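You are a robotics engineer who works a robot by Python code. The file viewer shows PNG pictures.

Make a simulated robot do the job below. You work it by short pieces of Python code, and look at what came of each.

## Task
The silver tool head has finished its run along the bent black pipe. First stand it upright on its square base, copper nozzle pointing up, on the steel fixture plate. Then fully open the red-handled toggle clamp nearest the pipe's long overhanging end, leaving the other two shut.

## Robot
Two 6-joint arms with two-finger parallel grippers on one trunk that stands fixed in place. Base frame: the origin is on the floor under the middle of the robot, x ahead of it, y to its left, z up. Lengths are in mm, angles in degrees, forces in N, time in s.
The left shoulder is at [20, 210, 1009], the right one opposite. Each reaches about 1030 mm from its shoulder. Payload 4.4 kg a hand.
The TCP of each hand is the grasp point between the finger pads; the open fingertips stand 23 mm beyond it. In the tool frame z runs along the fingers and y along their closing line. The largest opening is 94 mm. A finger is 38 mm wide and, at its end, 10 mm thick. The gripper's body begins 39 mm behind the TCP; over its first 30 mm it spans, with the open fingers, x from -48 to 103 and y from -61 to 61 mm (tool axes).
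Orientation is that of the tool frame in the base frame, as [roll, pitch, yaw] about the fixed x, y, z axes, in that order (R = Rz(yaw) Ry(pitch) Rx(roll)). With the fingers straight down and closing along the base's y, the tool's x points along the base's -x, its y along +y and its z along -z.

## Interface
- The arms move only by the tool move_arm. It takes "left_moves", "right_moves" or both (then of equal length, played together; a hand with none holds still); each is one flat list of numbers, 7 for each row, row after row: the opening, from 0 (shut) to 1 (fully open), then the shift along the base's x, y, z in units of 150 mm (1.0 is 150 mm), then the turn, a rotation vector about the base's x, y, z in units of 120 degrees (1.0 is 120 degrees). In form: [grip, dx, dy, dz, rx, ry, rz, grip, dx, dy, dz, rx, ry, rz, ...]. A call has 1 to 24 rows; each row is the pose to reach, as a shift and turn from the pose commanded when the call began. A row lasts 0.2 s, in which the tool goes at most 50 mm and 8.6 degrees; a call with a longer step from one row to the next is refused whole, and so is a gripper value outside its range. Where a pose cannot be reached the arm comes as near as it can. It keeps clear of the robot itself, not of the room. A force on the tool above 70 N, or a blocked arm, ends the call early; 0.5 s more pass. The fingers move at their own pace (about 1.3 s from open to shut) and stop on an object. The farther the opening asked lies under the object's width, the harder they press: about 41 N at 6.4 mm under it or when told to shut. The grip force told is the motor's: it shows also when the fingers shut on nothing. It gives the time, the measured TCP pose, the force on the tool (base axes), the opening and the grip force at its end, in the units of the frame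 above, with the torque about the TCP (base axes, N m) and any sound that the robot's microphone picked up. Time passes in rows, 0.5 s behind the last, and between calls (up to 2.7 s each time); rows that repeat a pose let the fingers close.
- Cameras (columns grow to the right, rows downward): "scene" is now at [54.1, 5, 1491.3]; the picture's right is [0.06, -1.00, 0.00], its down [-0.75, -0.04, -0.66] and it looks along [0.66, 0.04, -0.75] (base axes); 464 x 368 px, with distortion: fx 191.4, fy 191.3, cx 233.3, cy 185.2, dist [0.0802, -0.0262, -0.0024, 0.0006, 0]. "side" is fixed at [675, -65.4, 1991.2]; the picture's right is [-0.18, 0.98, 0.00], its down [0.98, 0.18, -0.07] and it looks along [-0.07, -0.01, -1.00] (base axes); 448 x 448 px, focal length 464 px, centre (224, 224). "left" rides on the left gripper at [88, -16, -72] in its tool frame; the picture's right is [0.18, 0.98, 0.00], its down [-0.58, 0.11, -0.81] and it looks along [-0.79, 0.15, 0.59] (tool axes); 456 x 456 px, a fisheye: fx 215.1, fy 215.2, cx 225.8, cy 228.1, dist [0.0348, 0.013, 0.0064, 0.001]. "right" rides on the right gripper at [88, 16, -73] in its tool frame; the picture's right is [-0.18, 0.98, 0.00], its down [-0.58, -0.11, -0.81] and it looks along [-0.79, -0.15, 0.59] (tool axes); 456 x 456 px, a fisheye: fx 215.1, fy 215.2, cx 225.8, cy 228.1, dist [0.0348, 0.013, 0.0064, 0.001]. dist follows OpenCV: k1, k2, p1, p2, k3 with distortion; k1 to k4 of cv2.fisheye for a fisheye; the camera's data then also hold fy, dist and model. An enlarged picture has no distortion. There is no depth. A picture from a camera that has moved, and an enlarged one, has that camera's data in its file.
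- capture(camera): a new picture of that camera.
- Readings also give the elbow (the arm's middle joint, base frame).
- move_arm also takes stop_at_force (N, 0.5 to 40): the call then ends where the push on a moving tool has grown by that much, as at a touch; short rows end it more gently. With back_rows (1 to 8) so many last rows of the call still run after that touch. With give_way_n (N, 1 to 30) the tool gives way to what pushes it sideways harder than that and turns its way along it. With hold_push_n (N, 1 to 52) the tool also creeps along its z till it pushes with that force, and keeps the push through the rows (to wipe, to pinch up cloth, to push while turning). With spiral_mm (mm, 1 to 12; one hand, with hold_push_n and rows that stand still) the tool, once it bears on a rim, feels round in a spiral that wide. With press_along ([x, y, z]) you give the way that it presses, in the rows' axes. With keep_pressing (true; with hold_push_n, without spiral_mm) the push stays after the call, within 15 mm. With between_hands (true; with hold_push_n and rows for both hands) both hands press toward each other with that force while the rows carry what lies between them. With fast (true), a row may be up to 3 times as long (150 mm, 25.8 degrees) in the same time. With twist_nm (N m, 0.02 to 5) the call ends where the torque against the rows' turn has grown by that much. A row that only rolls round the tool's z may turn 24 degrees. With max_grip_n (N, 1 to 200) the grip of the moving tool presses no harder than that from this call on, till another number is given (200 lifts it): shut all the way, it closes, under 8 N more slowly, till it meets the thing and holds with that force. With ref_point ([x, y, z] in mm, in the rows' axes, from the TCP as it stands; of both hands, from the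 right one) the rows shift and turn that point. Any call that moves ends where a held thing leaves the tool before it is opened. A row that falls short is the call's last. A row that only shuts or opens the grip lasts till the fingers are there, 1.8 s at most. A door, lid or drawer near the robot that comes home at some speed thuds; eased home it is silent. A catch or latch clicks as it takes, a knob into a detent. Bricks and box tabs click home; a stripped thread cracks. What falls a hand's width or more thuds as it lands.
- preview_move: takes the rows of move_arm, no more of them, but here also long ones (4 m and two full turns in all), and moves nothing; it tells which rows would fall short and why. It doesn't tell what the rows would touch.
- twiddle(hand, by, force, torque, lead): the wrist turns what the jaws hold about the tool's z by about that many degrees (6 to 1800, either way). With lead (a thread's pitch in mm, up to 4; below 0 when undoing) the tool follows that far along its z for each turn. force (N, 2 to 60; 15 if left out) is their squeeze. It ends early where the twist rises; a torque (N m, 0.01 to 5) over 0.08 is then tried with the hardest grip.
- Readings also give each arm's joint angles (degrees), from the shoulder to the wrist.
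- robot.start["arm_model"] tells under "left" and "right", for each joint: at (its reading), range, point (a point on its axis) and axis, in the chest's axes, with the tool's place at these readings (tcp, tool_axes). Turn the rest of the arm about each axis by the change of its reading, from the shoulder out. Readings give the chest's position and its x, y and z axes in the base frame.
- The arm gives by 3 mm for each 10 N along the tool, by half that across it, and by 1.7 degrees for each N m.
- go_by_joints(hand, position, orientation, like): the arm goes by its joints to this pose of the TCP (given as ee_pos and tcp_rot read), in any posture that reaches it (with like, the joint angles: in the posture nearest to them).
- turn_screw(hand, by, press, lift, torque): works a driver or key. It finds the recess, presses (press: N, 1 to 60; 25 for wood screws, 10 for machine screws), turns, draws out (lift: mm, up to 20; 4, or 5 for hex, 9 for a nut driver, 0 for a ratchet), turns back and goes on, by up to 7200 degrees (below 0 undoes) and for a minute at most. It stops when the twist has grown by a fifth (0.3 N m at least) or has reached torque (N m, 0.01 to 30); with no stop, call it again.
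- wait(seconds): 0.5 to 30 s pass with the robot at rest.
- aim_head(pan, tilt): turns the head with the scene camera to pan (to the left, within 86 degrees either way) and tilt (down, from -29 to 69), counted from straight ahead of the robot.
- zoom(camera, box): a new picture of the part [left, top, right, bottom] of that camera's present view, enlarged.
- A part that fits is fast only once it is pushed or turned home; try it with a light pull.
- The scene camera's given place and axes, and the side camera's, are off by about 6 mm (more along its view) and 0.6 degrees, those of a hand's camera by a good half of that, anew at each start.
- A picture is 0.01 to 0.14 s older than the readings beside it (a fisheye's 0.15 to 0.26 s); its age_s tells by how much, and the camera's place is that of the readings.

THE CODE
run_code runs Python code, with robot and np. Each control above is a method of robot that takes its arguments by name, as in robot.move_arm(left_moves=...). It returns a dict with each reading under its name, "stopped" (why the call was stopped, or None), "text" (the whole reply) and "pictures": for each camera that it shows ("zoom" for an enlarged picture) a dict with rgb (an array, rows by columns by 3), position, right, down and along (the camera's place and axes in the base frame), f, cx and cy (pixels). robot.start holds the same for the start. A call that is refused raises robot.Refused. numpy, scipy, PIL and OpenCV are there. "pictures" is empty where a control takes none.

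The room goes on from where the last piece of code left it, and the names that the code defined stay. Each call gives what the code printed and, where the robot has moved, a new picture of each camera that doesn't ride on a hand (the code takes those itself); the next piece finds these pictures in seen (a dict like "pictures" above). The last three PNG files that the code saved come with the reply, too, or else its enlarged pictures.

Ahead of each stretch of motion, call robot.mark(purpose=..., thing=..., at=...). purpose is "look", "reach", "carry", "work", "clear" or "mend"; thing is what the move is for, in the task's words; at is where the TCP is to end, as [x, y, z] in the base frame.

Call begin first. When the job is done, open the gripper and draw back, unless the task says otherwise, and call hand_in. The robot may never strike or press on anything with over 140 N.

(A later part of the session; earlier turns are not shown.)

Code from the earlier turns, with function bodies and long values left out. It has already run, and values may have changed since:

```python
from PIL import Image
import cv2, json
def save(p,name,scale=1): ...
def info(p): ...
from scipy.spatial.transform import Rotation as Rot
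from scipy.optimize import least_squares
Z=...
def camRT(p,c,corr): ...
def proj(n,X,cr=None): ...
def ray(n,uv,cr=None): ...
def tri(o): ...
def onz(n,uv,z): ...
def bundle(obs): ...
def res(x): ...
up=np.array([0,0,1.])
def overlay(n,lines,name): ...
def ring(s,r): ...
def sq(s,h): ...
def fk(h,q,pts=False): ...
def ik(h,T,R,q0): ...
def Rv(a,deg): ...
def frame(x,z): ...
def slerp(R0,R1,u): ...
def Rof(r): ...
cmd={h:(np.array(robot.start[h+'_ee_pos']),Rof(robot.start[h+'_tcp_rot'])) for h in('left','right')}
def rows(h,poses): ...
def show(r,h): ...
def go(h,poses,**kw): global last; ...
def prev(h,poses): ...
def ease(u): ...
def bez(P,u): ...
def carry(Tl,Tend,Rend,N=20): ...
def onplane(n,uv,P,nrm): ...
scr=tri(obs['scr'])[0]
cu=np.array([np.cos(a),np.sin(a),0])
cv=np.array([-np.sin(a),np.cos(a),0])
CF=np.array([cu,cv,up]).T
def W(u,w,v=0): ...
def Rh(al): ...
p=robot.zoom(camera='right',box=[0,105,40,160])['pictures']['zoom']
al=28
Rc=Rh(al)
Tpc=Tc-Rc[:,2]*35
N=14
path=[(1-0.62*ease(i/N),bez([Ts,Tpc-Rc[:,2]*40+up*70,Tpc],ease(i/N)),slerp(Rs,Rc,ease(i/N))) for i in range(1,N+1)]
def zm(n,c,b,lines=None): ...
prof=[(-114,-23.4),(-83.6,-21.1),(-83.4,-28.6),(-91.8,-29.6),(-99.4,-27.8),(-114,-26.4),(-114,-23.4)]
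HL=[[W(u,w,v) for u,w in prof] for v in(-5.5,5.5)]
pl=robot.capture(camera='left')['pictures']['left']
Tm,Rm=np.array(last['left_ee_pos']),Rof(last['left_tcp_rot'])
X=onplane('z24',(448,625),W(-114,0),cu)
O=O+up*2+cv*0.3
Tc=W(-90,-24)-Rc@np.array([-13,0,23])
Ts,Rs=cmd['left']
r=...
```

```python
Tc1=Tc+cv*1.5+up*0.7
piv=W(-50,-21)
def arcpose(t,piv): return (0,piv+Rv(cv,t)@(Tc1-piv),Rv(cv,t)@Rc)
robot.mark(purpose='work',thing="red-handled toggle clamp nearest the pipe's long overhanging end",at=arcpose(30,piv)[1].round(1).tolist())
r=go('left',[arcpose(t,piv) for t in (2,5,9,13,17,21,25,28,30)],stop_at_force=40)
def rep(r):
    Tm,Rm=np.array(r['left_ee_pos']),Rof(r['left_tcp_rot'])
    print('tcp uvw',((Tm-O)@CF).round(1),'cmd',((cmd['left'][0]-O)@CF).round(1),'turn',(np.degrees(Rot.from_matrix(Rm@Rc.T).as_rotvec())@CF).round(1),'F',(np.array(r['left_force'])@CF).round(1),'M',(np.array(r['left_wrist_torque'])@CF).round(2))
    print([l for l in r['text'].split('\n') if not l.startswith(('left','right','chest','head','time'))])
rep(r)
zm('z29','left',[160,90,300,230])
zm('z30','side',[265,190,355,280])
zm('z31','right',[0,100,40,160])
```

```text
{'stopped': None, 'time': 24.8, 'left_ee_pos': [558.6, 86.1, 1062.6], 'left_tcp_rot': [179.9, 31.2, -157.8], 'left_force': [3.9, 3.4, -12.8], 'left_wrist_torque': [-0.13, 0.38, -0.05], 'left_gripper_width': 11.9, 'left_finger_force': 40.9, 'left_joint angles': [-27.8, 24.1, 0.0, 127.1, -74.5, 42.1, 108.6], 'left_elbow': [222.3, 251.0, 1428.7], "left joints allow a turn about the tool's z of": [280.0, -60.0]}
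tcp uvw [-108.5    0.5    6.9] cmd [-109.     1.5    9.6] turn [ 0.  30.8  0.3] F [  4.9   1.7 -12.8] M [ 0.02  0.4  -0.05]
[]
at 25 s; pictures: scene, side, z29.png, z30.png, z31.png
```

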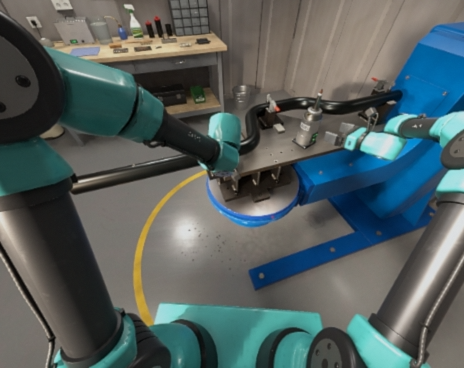

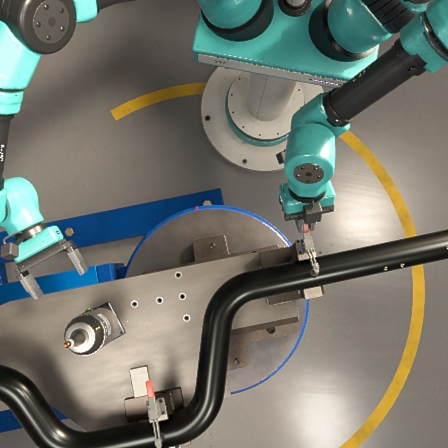

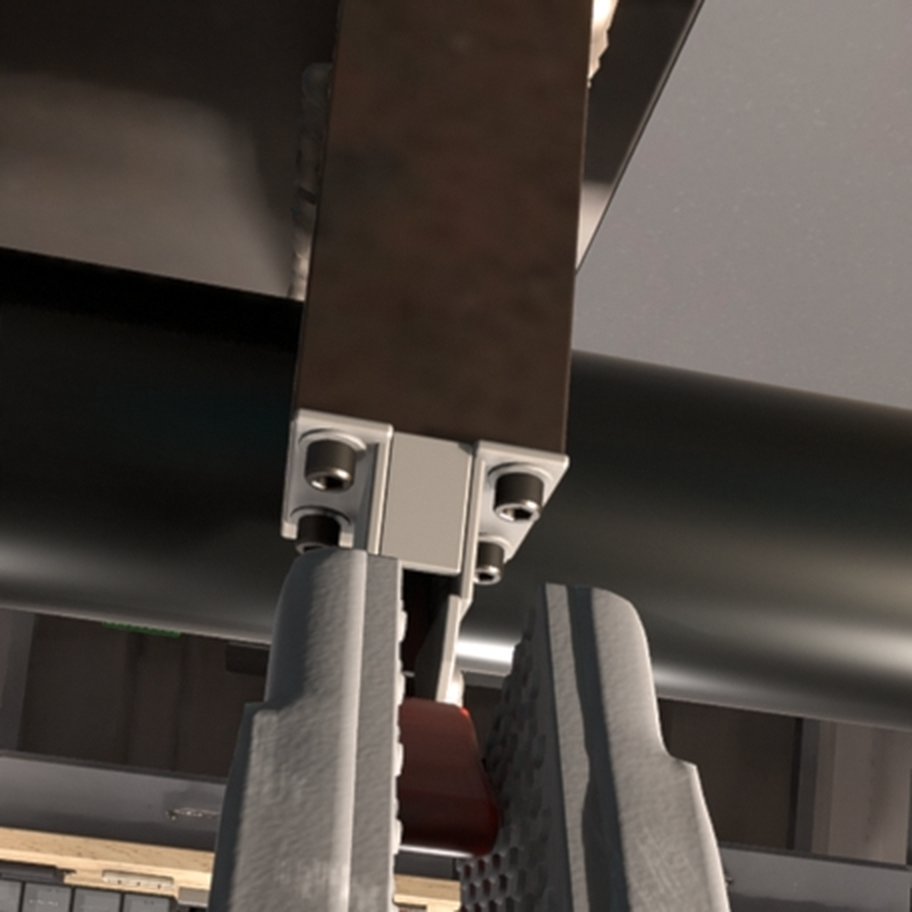

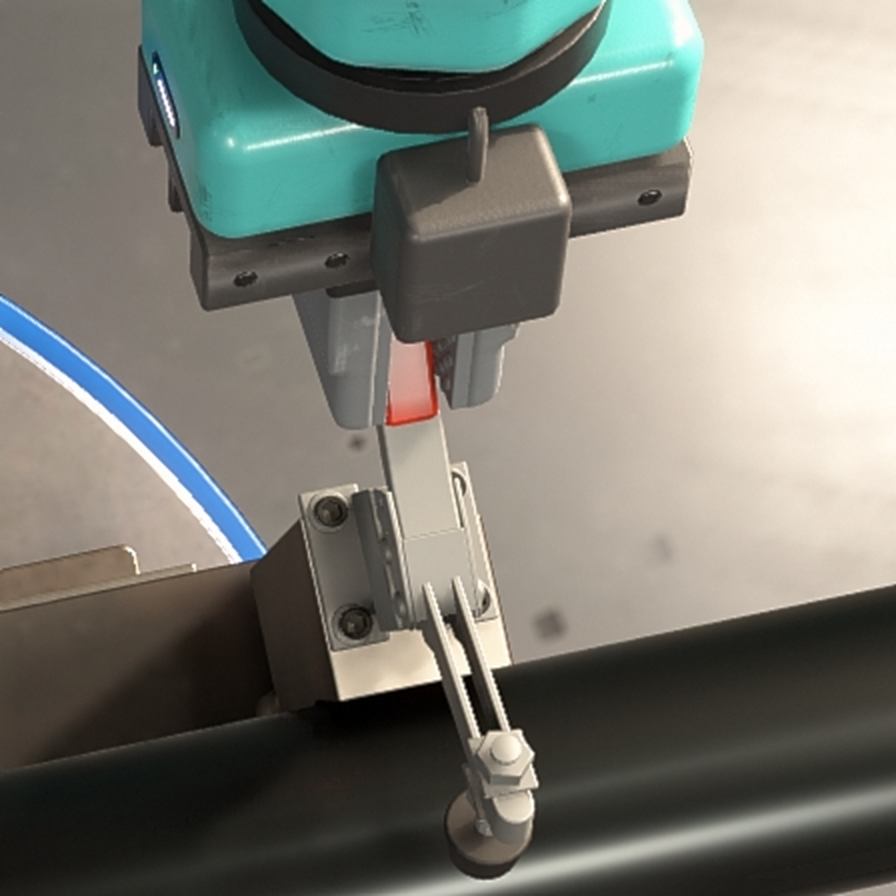

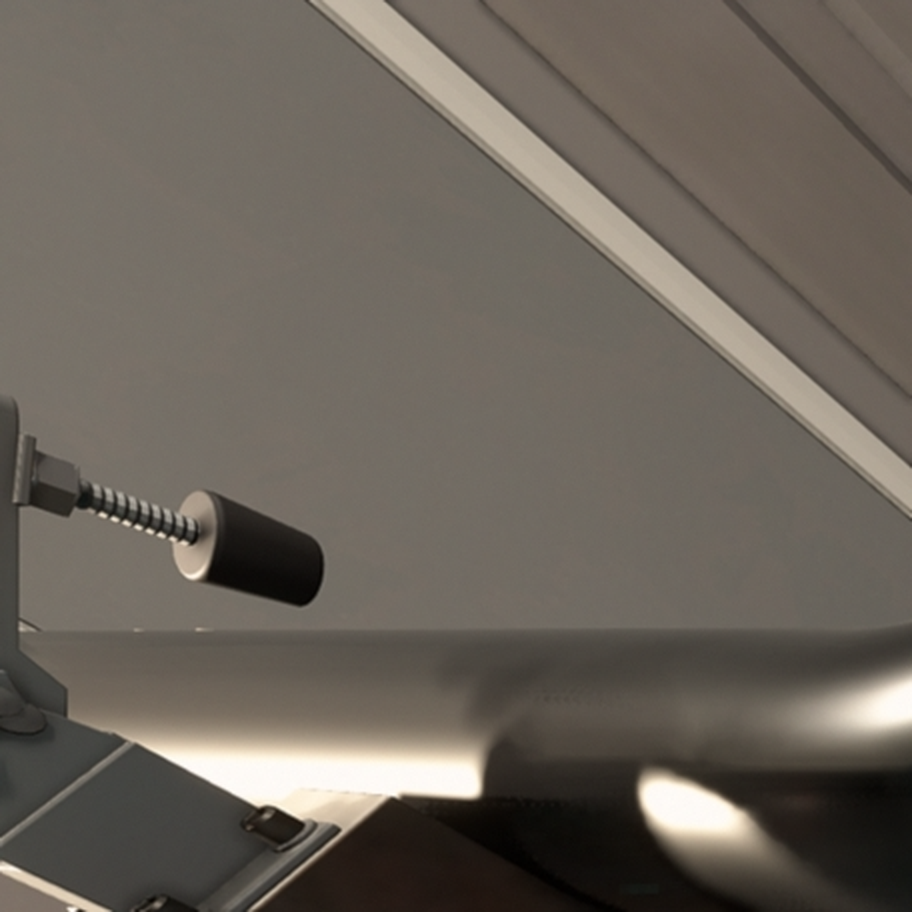

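```python
Os=scr-cv*0.4
for k,a,b,v in [('redR',(420,404),(438,417),5.5),('capbackL',(397,518),(405,538),-6),('capbackR',(454,507),(464,527),6),('scr',(502,802),(507,749),0)]:
    print(k,((onplane('z27',a,Os+cv*v,cv)-Os)@CF).round(1),((onplane('z30',b,Os+cv*v,cv)-Os)@CF).round(1))
feats=[((420,404),(438,417),-22),((397,518),(405,538),-13.8),((454,507),(464,527),-13.8)]
T_0,R_0=np.array([550.7,84.0,1032.1]),Rof([-179.7,61.8,-157.4]);T_1,R_1=np.array(last['left_ee_pos']),Rof(last['left_tcp_rot'])
G0=W(-102,-25);G1=R_1@R_0.T@(G0-T_0)+T_1;print('grip point',(G1-O)@CF)
for name,(pu,pw) in dict(r1=(-61,-23.5),r2=(-53.8,-22.7),r3=(-45.1,-14.9),r4=(-42.9,-22.9)).items():
    pv=Os+cu*pu+up*pw
    def f(x):
        o=[]
        for a,b,w in feats:
            X=onz('z27',a,Os[2]+w);o+=list((proj('z30',pv+Rv(cv,x[0])@(X-pv))-b)*0.2)
        pv2=W(pu,pw);o+=list(((pv2+Rv(cv,x[0])@(G0-pv2)-G1)@CF)[[0,2]]);return o
    s=least_squares(f,[30]);print(name,s.x.round(1),np.round(s.fun,1))
# bar angle from right camera
for n,a,b in [('z23',(185,535),(293,587)),('z31',(82,494),(193,530))]:
    A=(onplane(n,a,Os,cv)-Os)@CF;Bq=(onplane(n,b,Os,cv)-Os)@CF;print(A.round(1),Bq.round(1),np.degrees(np.arctan2((Bq-A)[0],-(Bq-A)[2])))
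```

```text
redR [-81.7   5.5 -26. ] [-78.    5.5 -10.5]
capbackL [-59.4  -6.  -16.4] [-55.1  -6.  -12.3]
capbackR [-59.3   6.  -16.4] [-54.9   6.  -10.7]
scr [ 0.7 -0.  -1.7] [-10.3  -0.   14.6]
grip point [-96.63387754  -1.0294766   -1.77034339]
r1 [33.] [-0.8  0.7 -1.   0.9 -1.4  0.9  0.4 -0.7]
r2 [28.5] [-0.4  0.1 -0.3  0.7 -0.7  0.7 -0.6  0.1]
r3 [25.5] [-0.5 -3.1 -0.1 -2.4 -0.5 -2.5 -4.2  2.2]
r4 [23.3] [-0.1 -0.2  0.5  0.5  0.1  0.5 -1.4  0.3]
[ -3.3   0.  -25.8] [ -0.9   0.  -37.8] 10.96679306843083
[ -3.5   0.  -11.4] [  1.7   0.  -21.5] 27.6590083487358
at 25 s; pictures: none, as the robot has not moved
```

```python
piv=W(-53.8,-22.7)
robot.mark(purpose='work',thing="red-handled toggle clamp nearest the pipe's long overhanging end",at=arcpose(56,piv)[1].round(1).tolist())
r=go('left',[arcpose(t,piv) for t in (33,37,41,45,49,53,56)],stop_at_force=18)
rep(r)
zm('z32','left',[160,90,300,230])
zm('z33','side',[265,190,355,280])
zm('z34','right',[0,85,40,160])
```

```text
{'stopped': None, 'time': 26.6, 'left_ee_pos': [575.2, 93.8, 1081.2], 'left_tcp_rot': [179.8, 5.7, -157.8], 'left_force': [1.7, 5.0, -8.8], 'left_wrist_torque': [0.0, 0.07, 0.03], 'left_gripper_width': 11.8, 'left_finger_force': 41.5, 'left_joint angles': [-26.6, 27.6, 0.0, 106.1, -27.6, 54.9, 65.6], 'left_elbow': [243.0, 239.2, 1422.7], "left joints allow a turn about the tool's z of": [230.0, -100.0]}
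tcp uvw [-90.3   1.4  25.5] cmd [-89.9   1.5  28.5] turn [ 0.1 56.3  0.3] F [ 3.4  4.  -8.8] M [0.03 0.06 0.03]
[]
at 27 s; pictures: scene, side, z32.png, z33.png, z34.png
```

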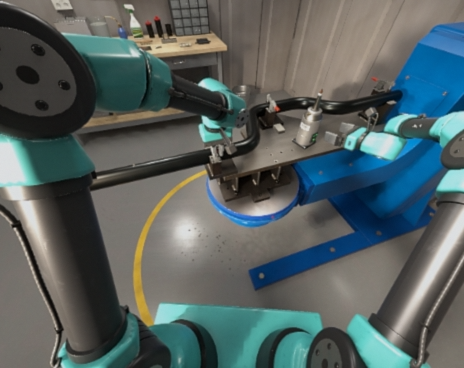

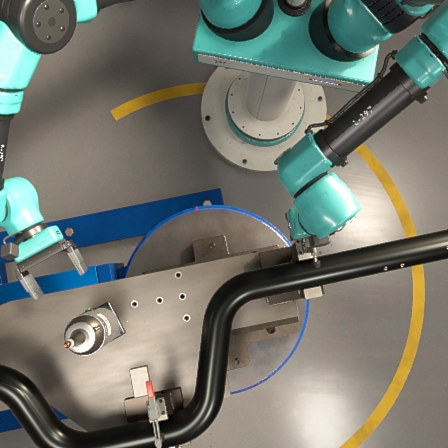

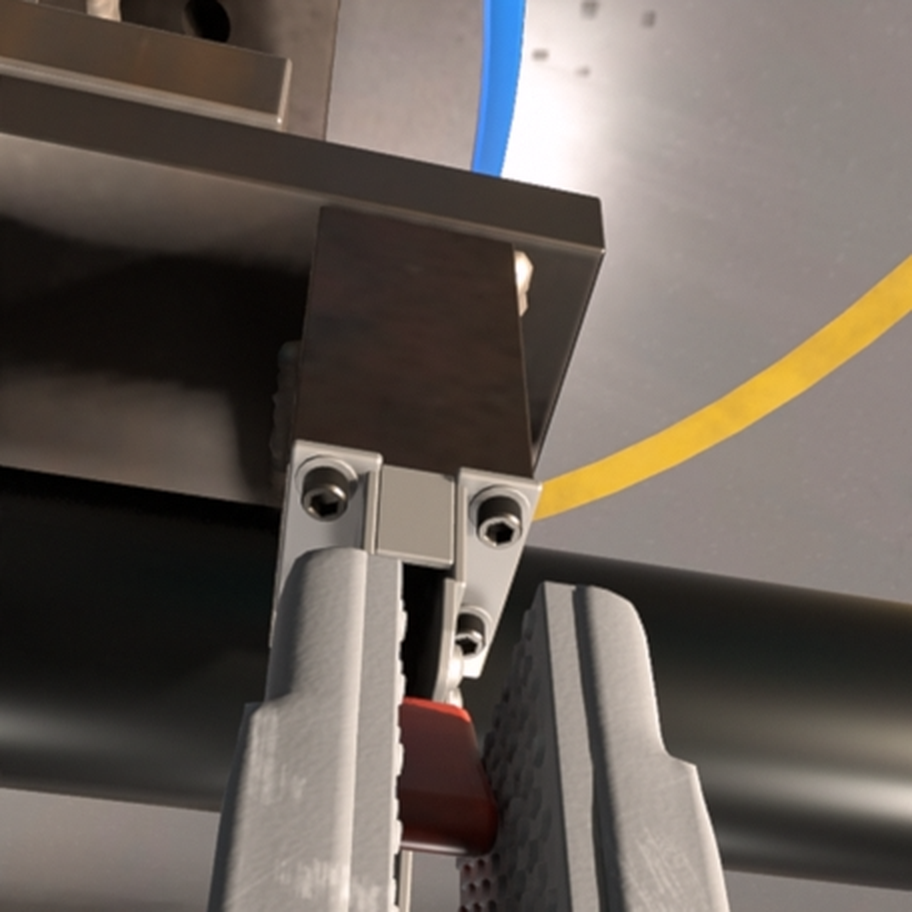

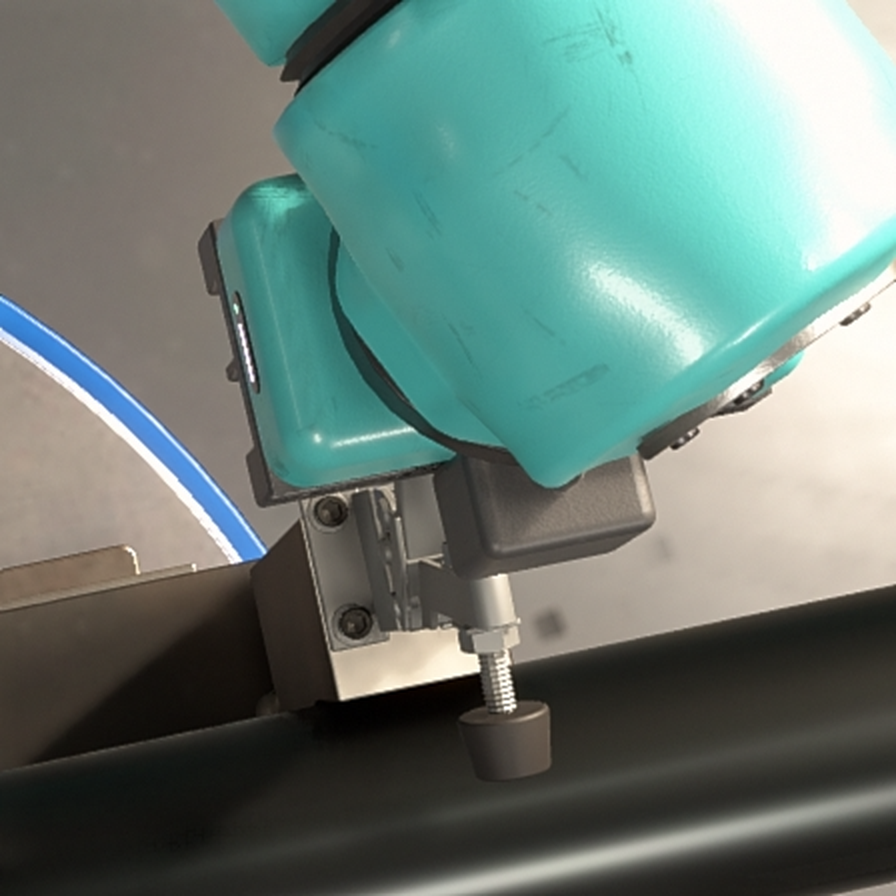

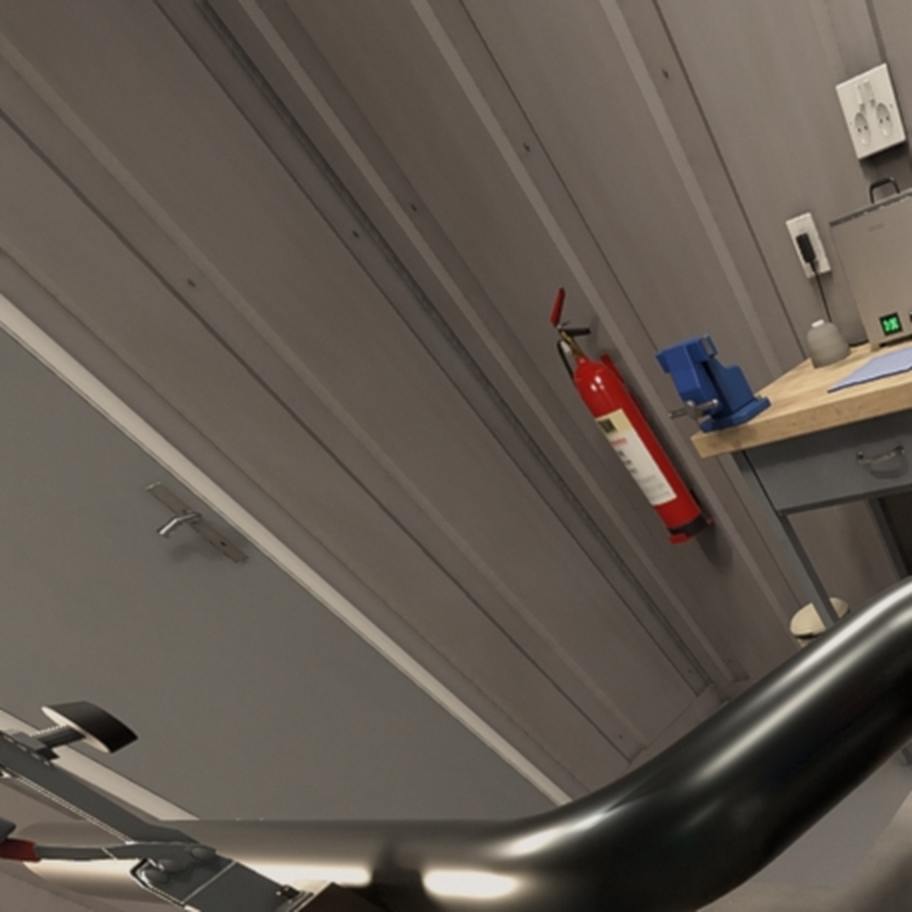

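```python
for uv in [(40,742),(78,733),(97,725),(38,851),(102,851),(141,868),(173,860),(202,853)]: print(uv,((onplane('z34',uv,Os-cv*3,cv)-Os)@CF).round(1))
robot.mark(purpose='work',thing="red-handled toggle clamp nearest the pipe's long overhanging end",at=arcpose(72,piv)[1].round(1).tolist())
def arc2(t):
    g,T,R=arcpose(t,piv);rad=(T-piv);rad-=cv*(rad@cv);rad/=np.linalg.norm(rad);return (g,T-rad*1.8,R)
r=go('left',[arc2(t) for t in (58,60,62,64,66,68,70,72,74)],stop_at_force=14)
rep(r)
zm('z35','left',[160,90,300,230])
zm('z36','scene',[190,120,245,175])
zm('z37','right',[0,85,40,160])
```

```text
(40, 742) [-34.3  -3.   17.6]
(78, 733) [-23.  -3.  15.]
(97, 725) [-15.7  -3.   14.3]
(38, 851) [-76.1  -3.   -3.7]
(102, 851) [-64.5  -3.  -12.6]
(141, 868) [-63.9  -3.  -22.2]
(173, 860) [-53.9  -3.  -25.6]
(202, 853) [-44.5  -3.  -28.9]
{'stopped': "stopped in row 6 (left hand): the force on the tool changed by as much as was asked; the commanded pose now lies on the row's line, as far along as the tool got", 'time': 28.3, 'left_ee_pos': [578.8, 95.1, 1083.8], 'left_tcp_rot': [180.0, -1.8, -157.8], 'left_force': [-1.4, 0.5, -2.5], 'left_wrist_torque': [0.05, 0.16, 0.04], 'left_gripper_width': 11.8, 'left_finger_force': 40.9, 'left_joint angles': [-25.2, 29.6, 0.0, 100.3, -19.0, 61.6, 58.5], 'left_elbow': [260.7, 233.2, 1411.8], "left joints allow a turn about the tool's z of": [230.0, -110.0]}
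tcp uvw [-86.4   1.3  28.1] cmd [-86.4   1.3  28.1] turn [-0.1 63.8  0.2] F [-1.1  1.  -2.5] M [0.11 0.13 0.04]
["stopped in row 6 (left hand): the force on the tool changed by as much as was asked; the commanded pose now lies on the row's line, as far along as the tool got"]
at 28 s; pictures: scene, side, z35.png, z36.png, z37.png
```

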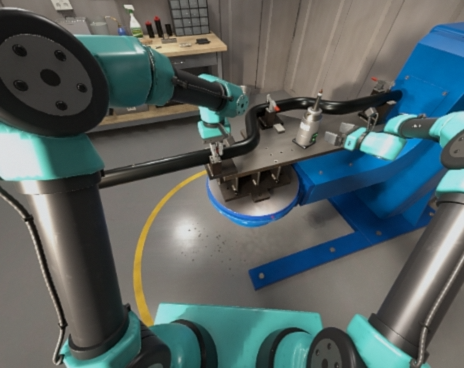

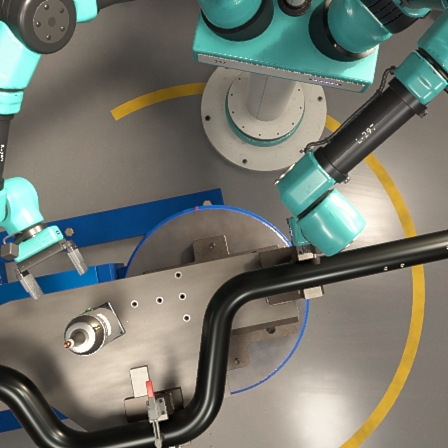

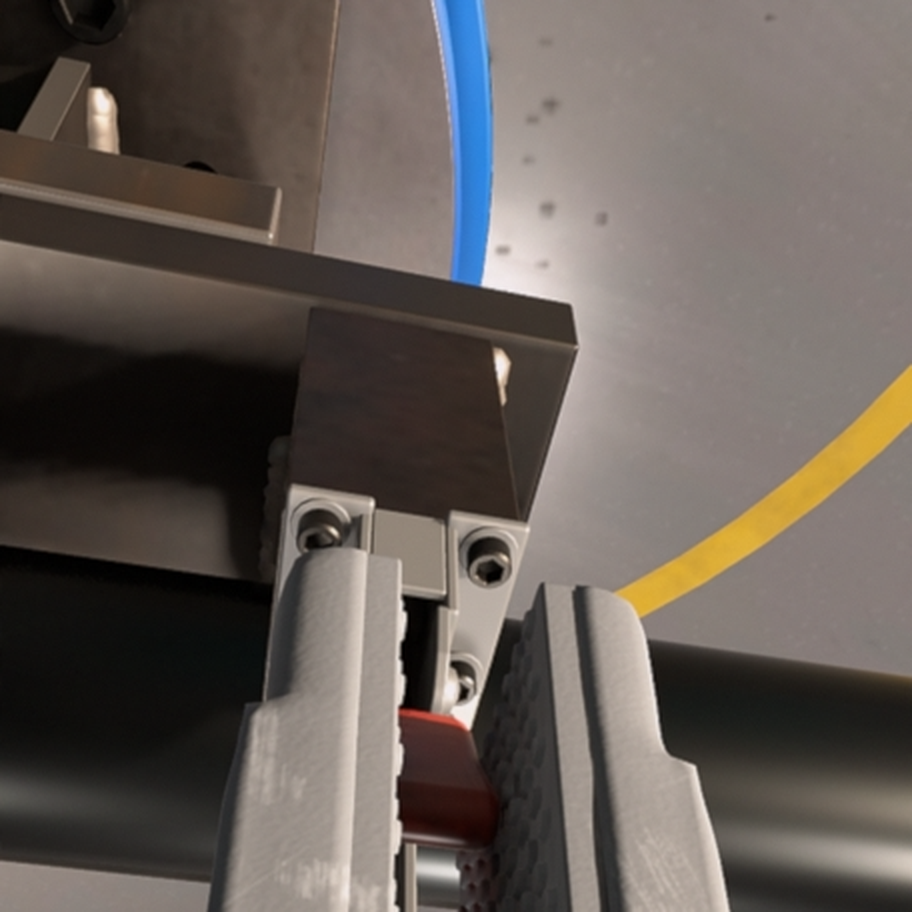

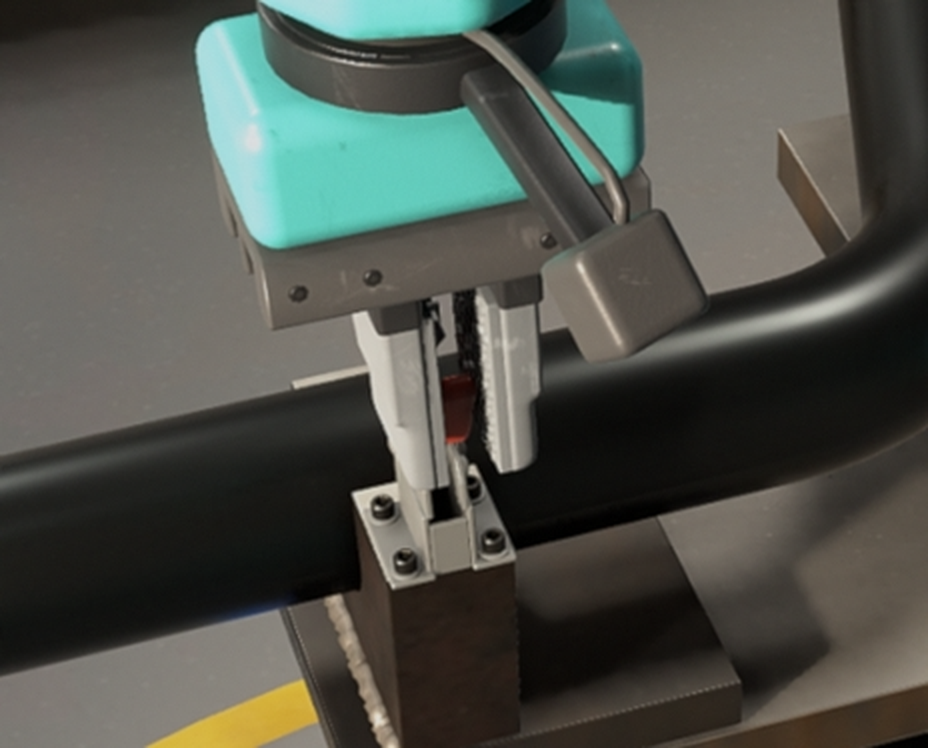

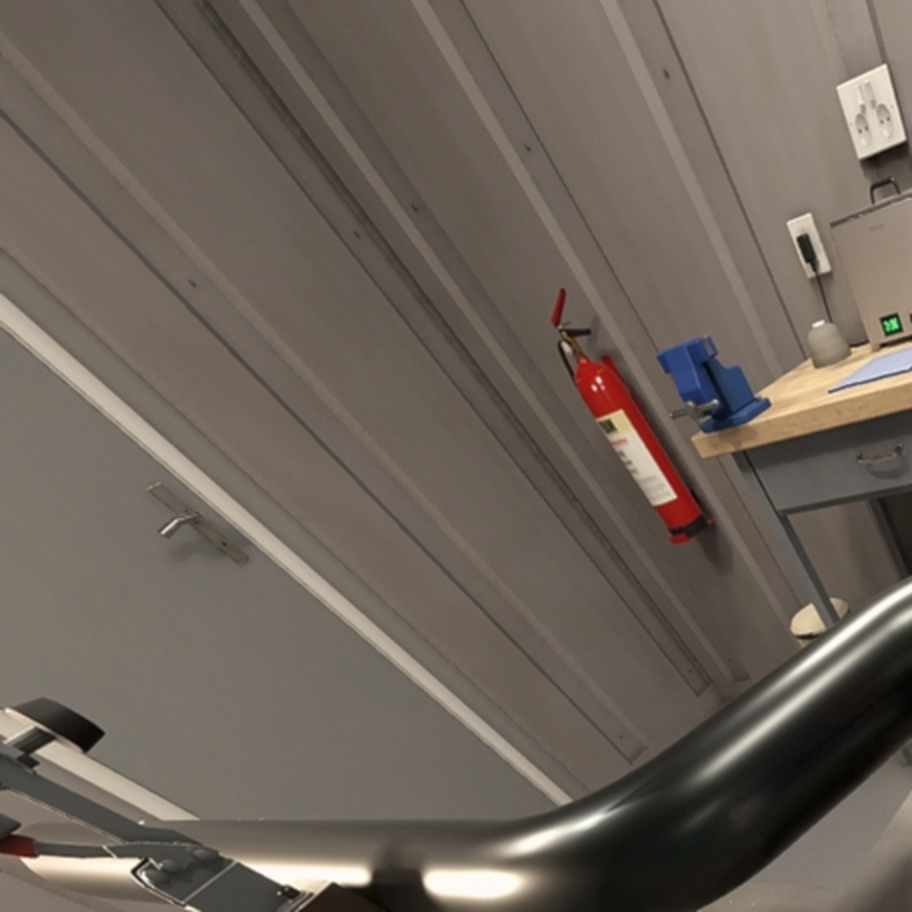

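```python
def ortho(n,name,v=-3,u0=-120,u1=20,w0=-60,w1=60,s=6):
    U,Wv=np.meshgrid(np.arange(u0,u1,1/s),np.arange(w1,w0,-1/s))
    X=Os+U[...,None]*cu+Wv[...,None]*up+v*cv
    uv=(proj(n,X)/2-0.5).astype(np.float32)
    im=cv2.remap(Z[n][0]['rgb'],uv[...,0],uv[...,1],cv2.INTER_CUBIC)
    im=(255*(im/255.)**0.7).astype(np.uint8)
    Image.fromarray(im).save(name)
p=robot.zoom(camera='right',box=[0,78,10,150])['pictures']['zoom'];Z['z38']=(p,'right');print(info(p))
ortho('z34','or34.png');ortho('z38','or38.png')
zm('z39','side',[280,220,340,280])
```

```text
{'position': [735.3, -440.4, 1121.2], 'right': [0.6074, -0.7738, -0.1797], 'down': [-0.7546, -0.4913, -0.435], 'along': [0.2483, 0.3998, -0.8823], 'f': 284.3, 'cx': 609.5, 'cy': 609.5, 'age_s': 0.186}
at 28 s; pictures: or34.png, or38.png, z39.png
```

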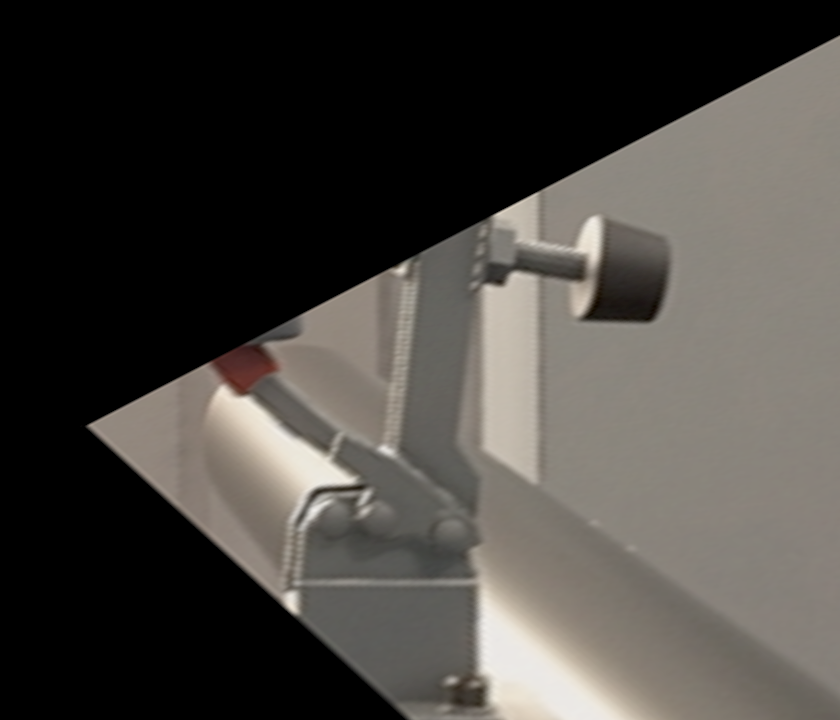

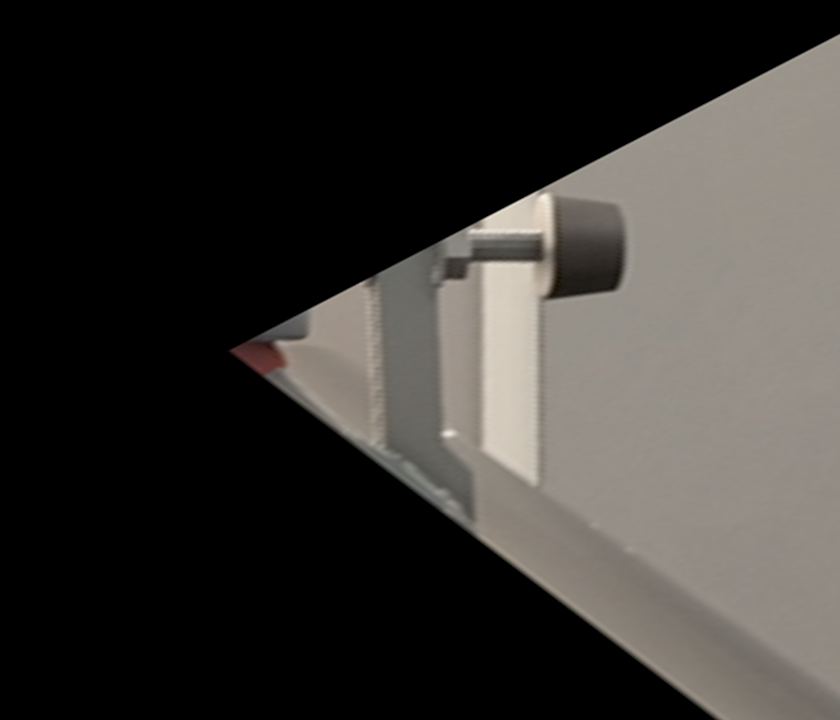

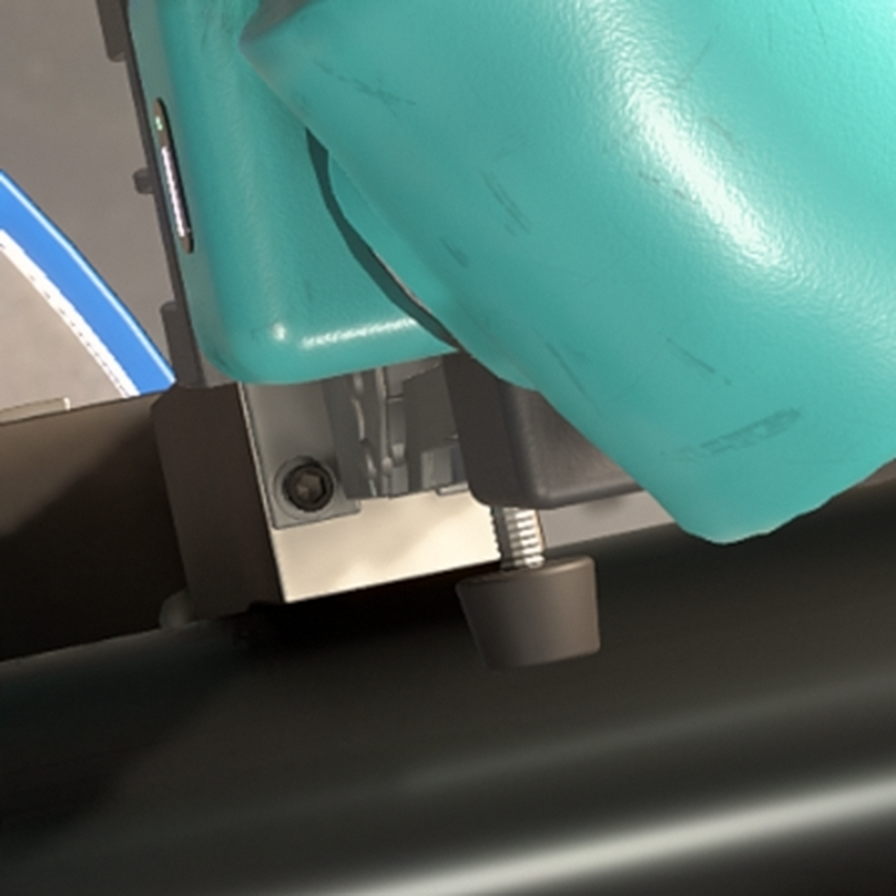

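```python
zm('z40','left',[195,195,265,275])
print(proj('z40',np.array([W(-66,20),W(-60,20),W(-55,20),W(-55,29),W(-84,29)])))
ortho('z23','or23.png');ortho('z37','or37.png')
```

```text
[[316.42615857 415.08167616]
 [300.12674586 476.71089871]
 [287.35478555 525.00257638]
 [282.91127711 655.46536847]
 [371.70487687 341.98749968]]
at 28 s; pictures: z40.png, or23.png, or37.png
```

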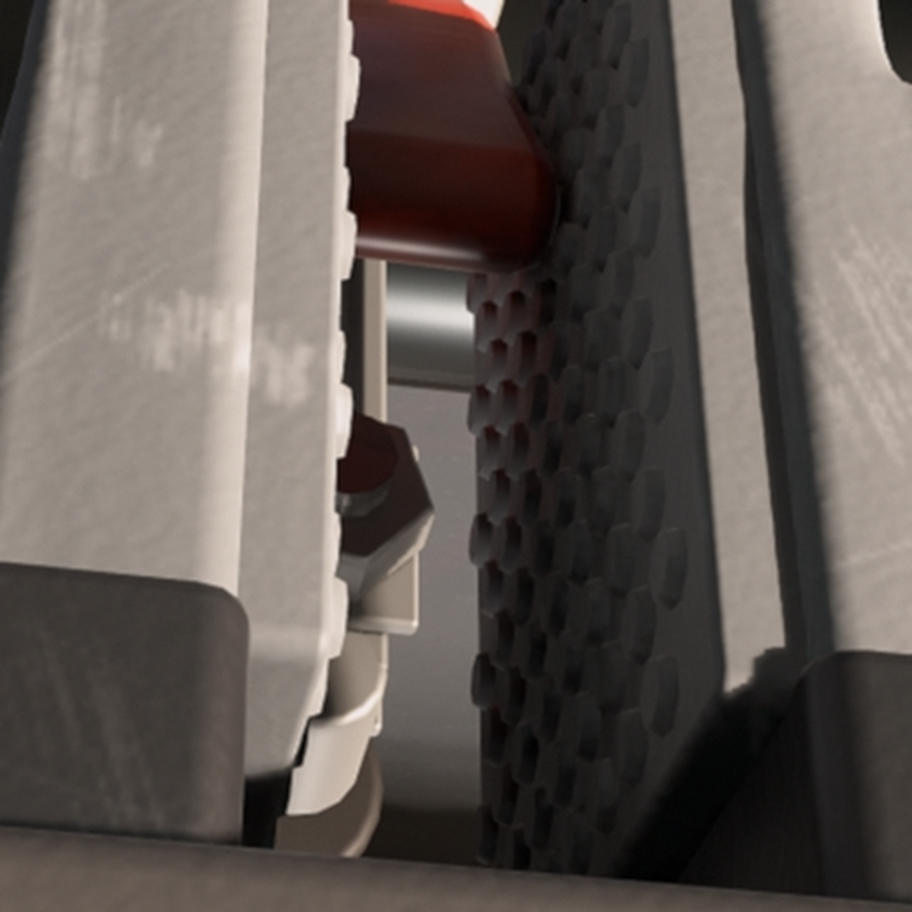

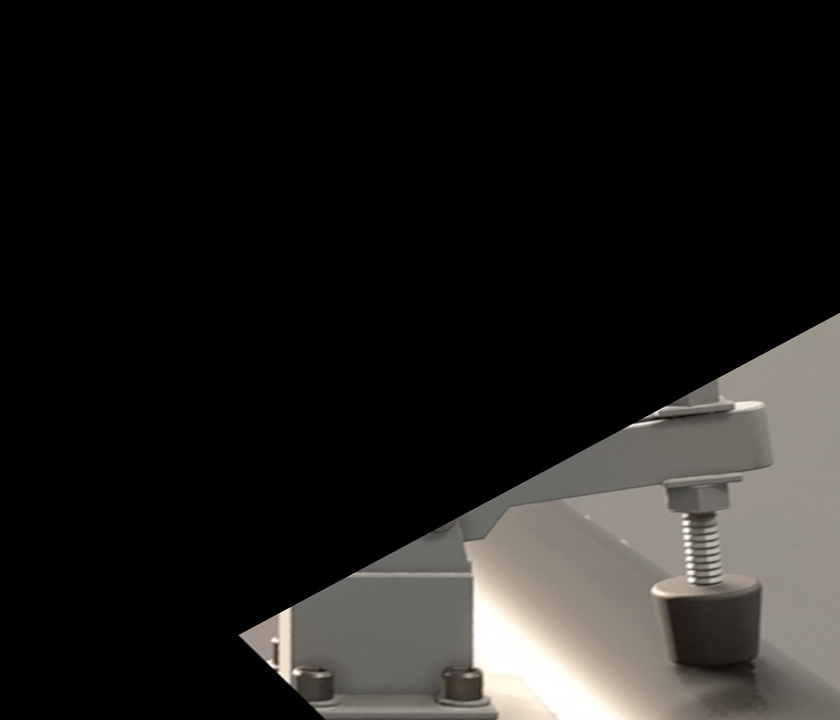

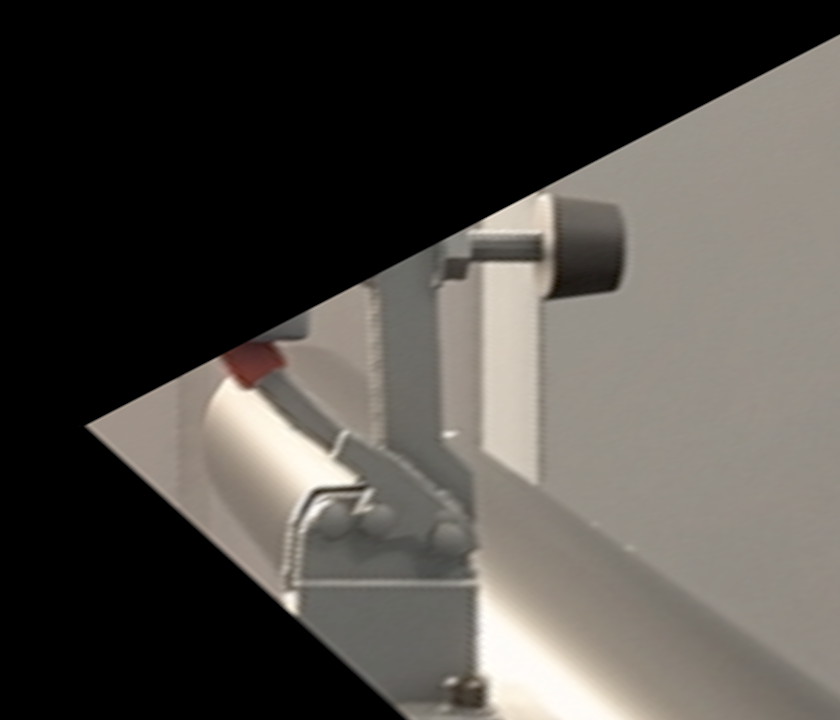

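```python
Ts,Rs=cmd['left'];tg=0.85*cu+0.53*up
robot.mark(purpose='work',thing="red-handled toggle clamp nearest the pipe's long overhanging end",at=(Ts+tg*3.5).round(1).tolist())
r=go('left',[(0,Ts+tg*d,Rs) for d in (1.2,2.4,3.5)])
rep(r)
zm('z41','right',[0,85,40,160]);zm('z42','left',[195,195,265,275]);ortho('z41','or41.png')
```

```text
{'stopped': None, 'time': 29.0, 'left_ee_pos': [579.8, 96.4, 1083.3], 'left_tcp_rot': [179.9, -2.5, -157.8], 'left_force': [-9.4, -1.2, -5.8], 'left_wrist_torque': [-0.14, 0.55, 0.09], 'left_gripper_width': 11.8, 'left_finger_force': 40.8, 'left_joint angles': [-25.0, 29.8, 0.0, 99.6, -18.4, 62.3, 57.9], 'left_elbow': [262.1, 233.6, 1410.4], "left joints allow a turn about the tool's z of": [230.0, -110.0]}
tcp uvw [-85.    2.1  27.6] cmd [-83.5   1.3  29.9] turn [-0.  64.5  0.2] F [-9.2  2.4 -5.8] M [0.08 0.56 0.09]
[]
at 29 s; pictures: scene, side, z41.png, z42.png, or41.png
```

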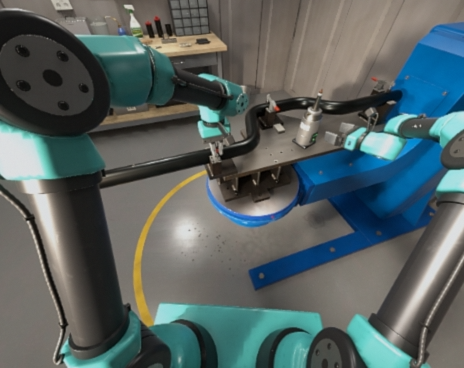

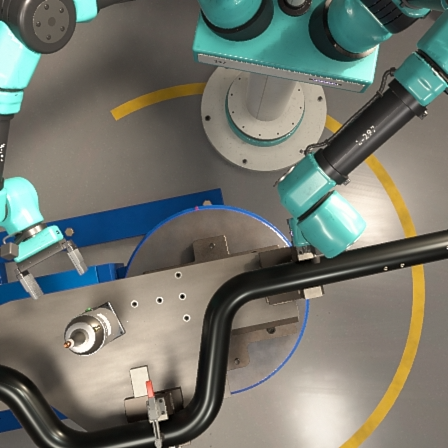

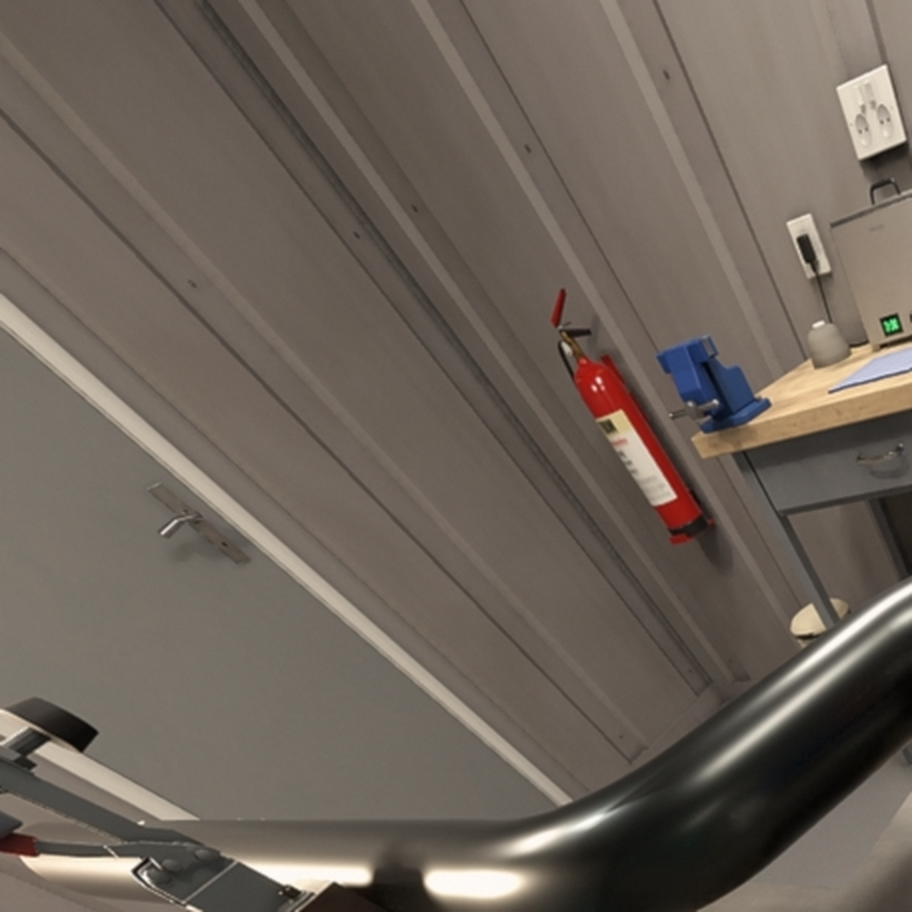

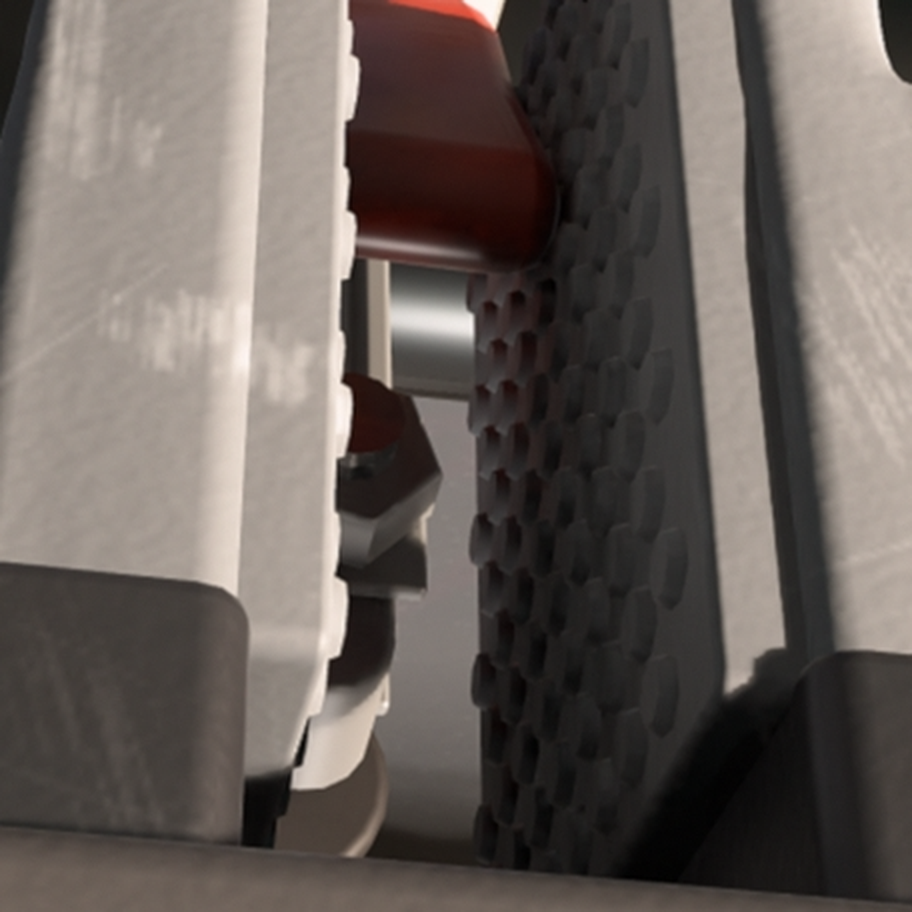

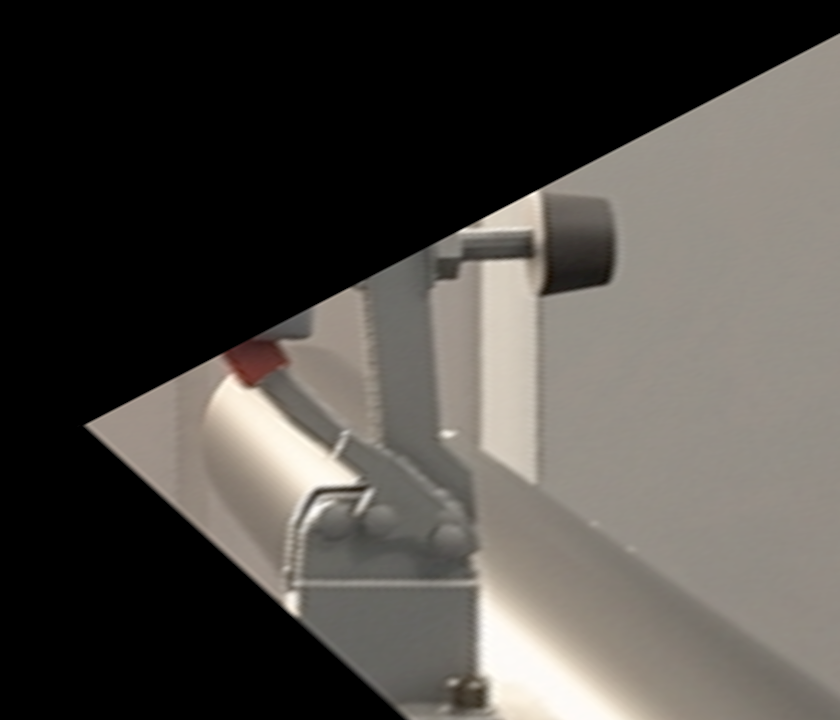

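```python
Tm,Rm=np.array(last['left_ee_pos']),Rof(last['left_tcp_rot'])
Tm=Tm-cv*0.5
path=[(0,piv+Rv(cv,t)@(Tm-piv),Rv(cv,t)@Rm) for t in (1.5,3,4)]
robot.mark(purpose='work',thing="red-handled toggle clamp nearest the pipe's long overhanging end",at=path[-1][1].round(1).tolist())
r=go('left',path)
rep(r)
def pivtorque(r): return (np.array(r['left_wrist_torque'])+np.cross((np.array(r['left_ee_pos'])-piv)/1000,r['left_force']))@cv
print('torque about pivot',pivtorque(r))
zm('z43','right',[0,85,40,160]);zm('z44','left',[195,195,265,275]);ortho('z43','or43.png')
```

```text
{'stopped': None, 'time': 30.0, 'left_ee_pos': [580.8, 96.3, 1085.0], 'left_tcp_rot': [-180.0, -6.0, -157.9], 'left_force': [-17.5, -5.3, -1.5], 'left_wrist_torque': [0.12, -0.24, 0.05], 'left_gripper_width': 11.9, 'left_finger_force': 41.5, 'left_joint angles': [-24.3, 30.8, 0.0, 97.1, -15.1, 65.5, 55.4], 'left_elbow': [272.0, 233.4, 1406.6], "left joints allow a turn about the tool's z of": [220.0, -110.0]}
tcp uvw [-84.1   1.6  29.3] cmd [-81.4   1.6  29.6] turn [-0.1 68.   0.1] F [-18.2   1.6  -1.5] M [ 0.02 -0.27  0.05]
[]
torque about pivot -1.2595570658720652
at 30 s; pictures: scene, side, z43.png, z44.png, or43.png
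```

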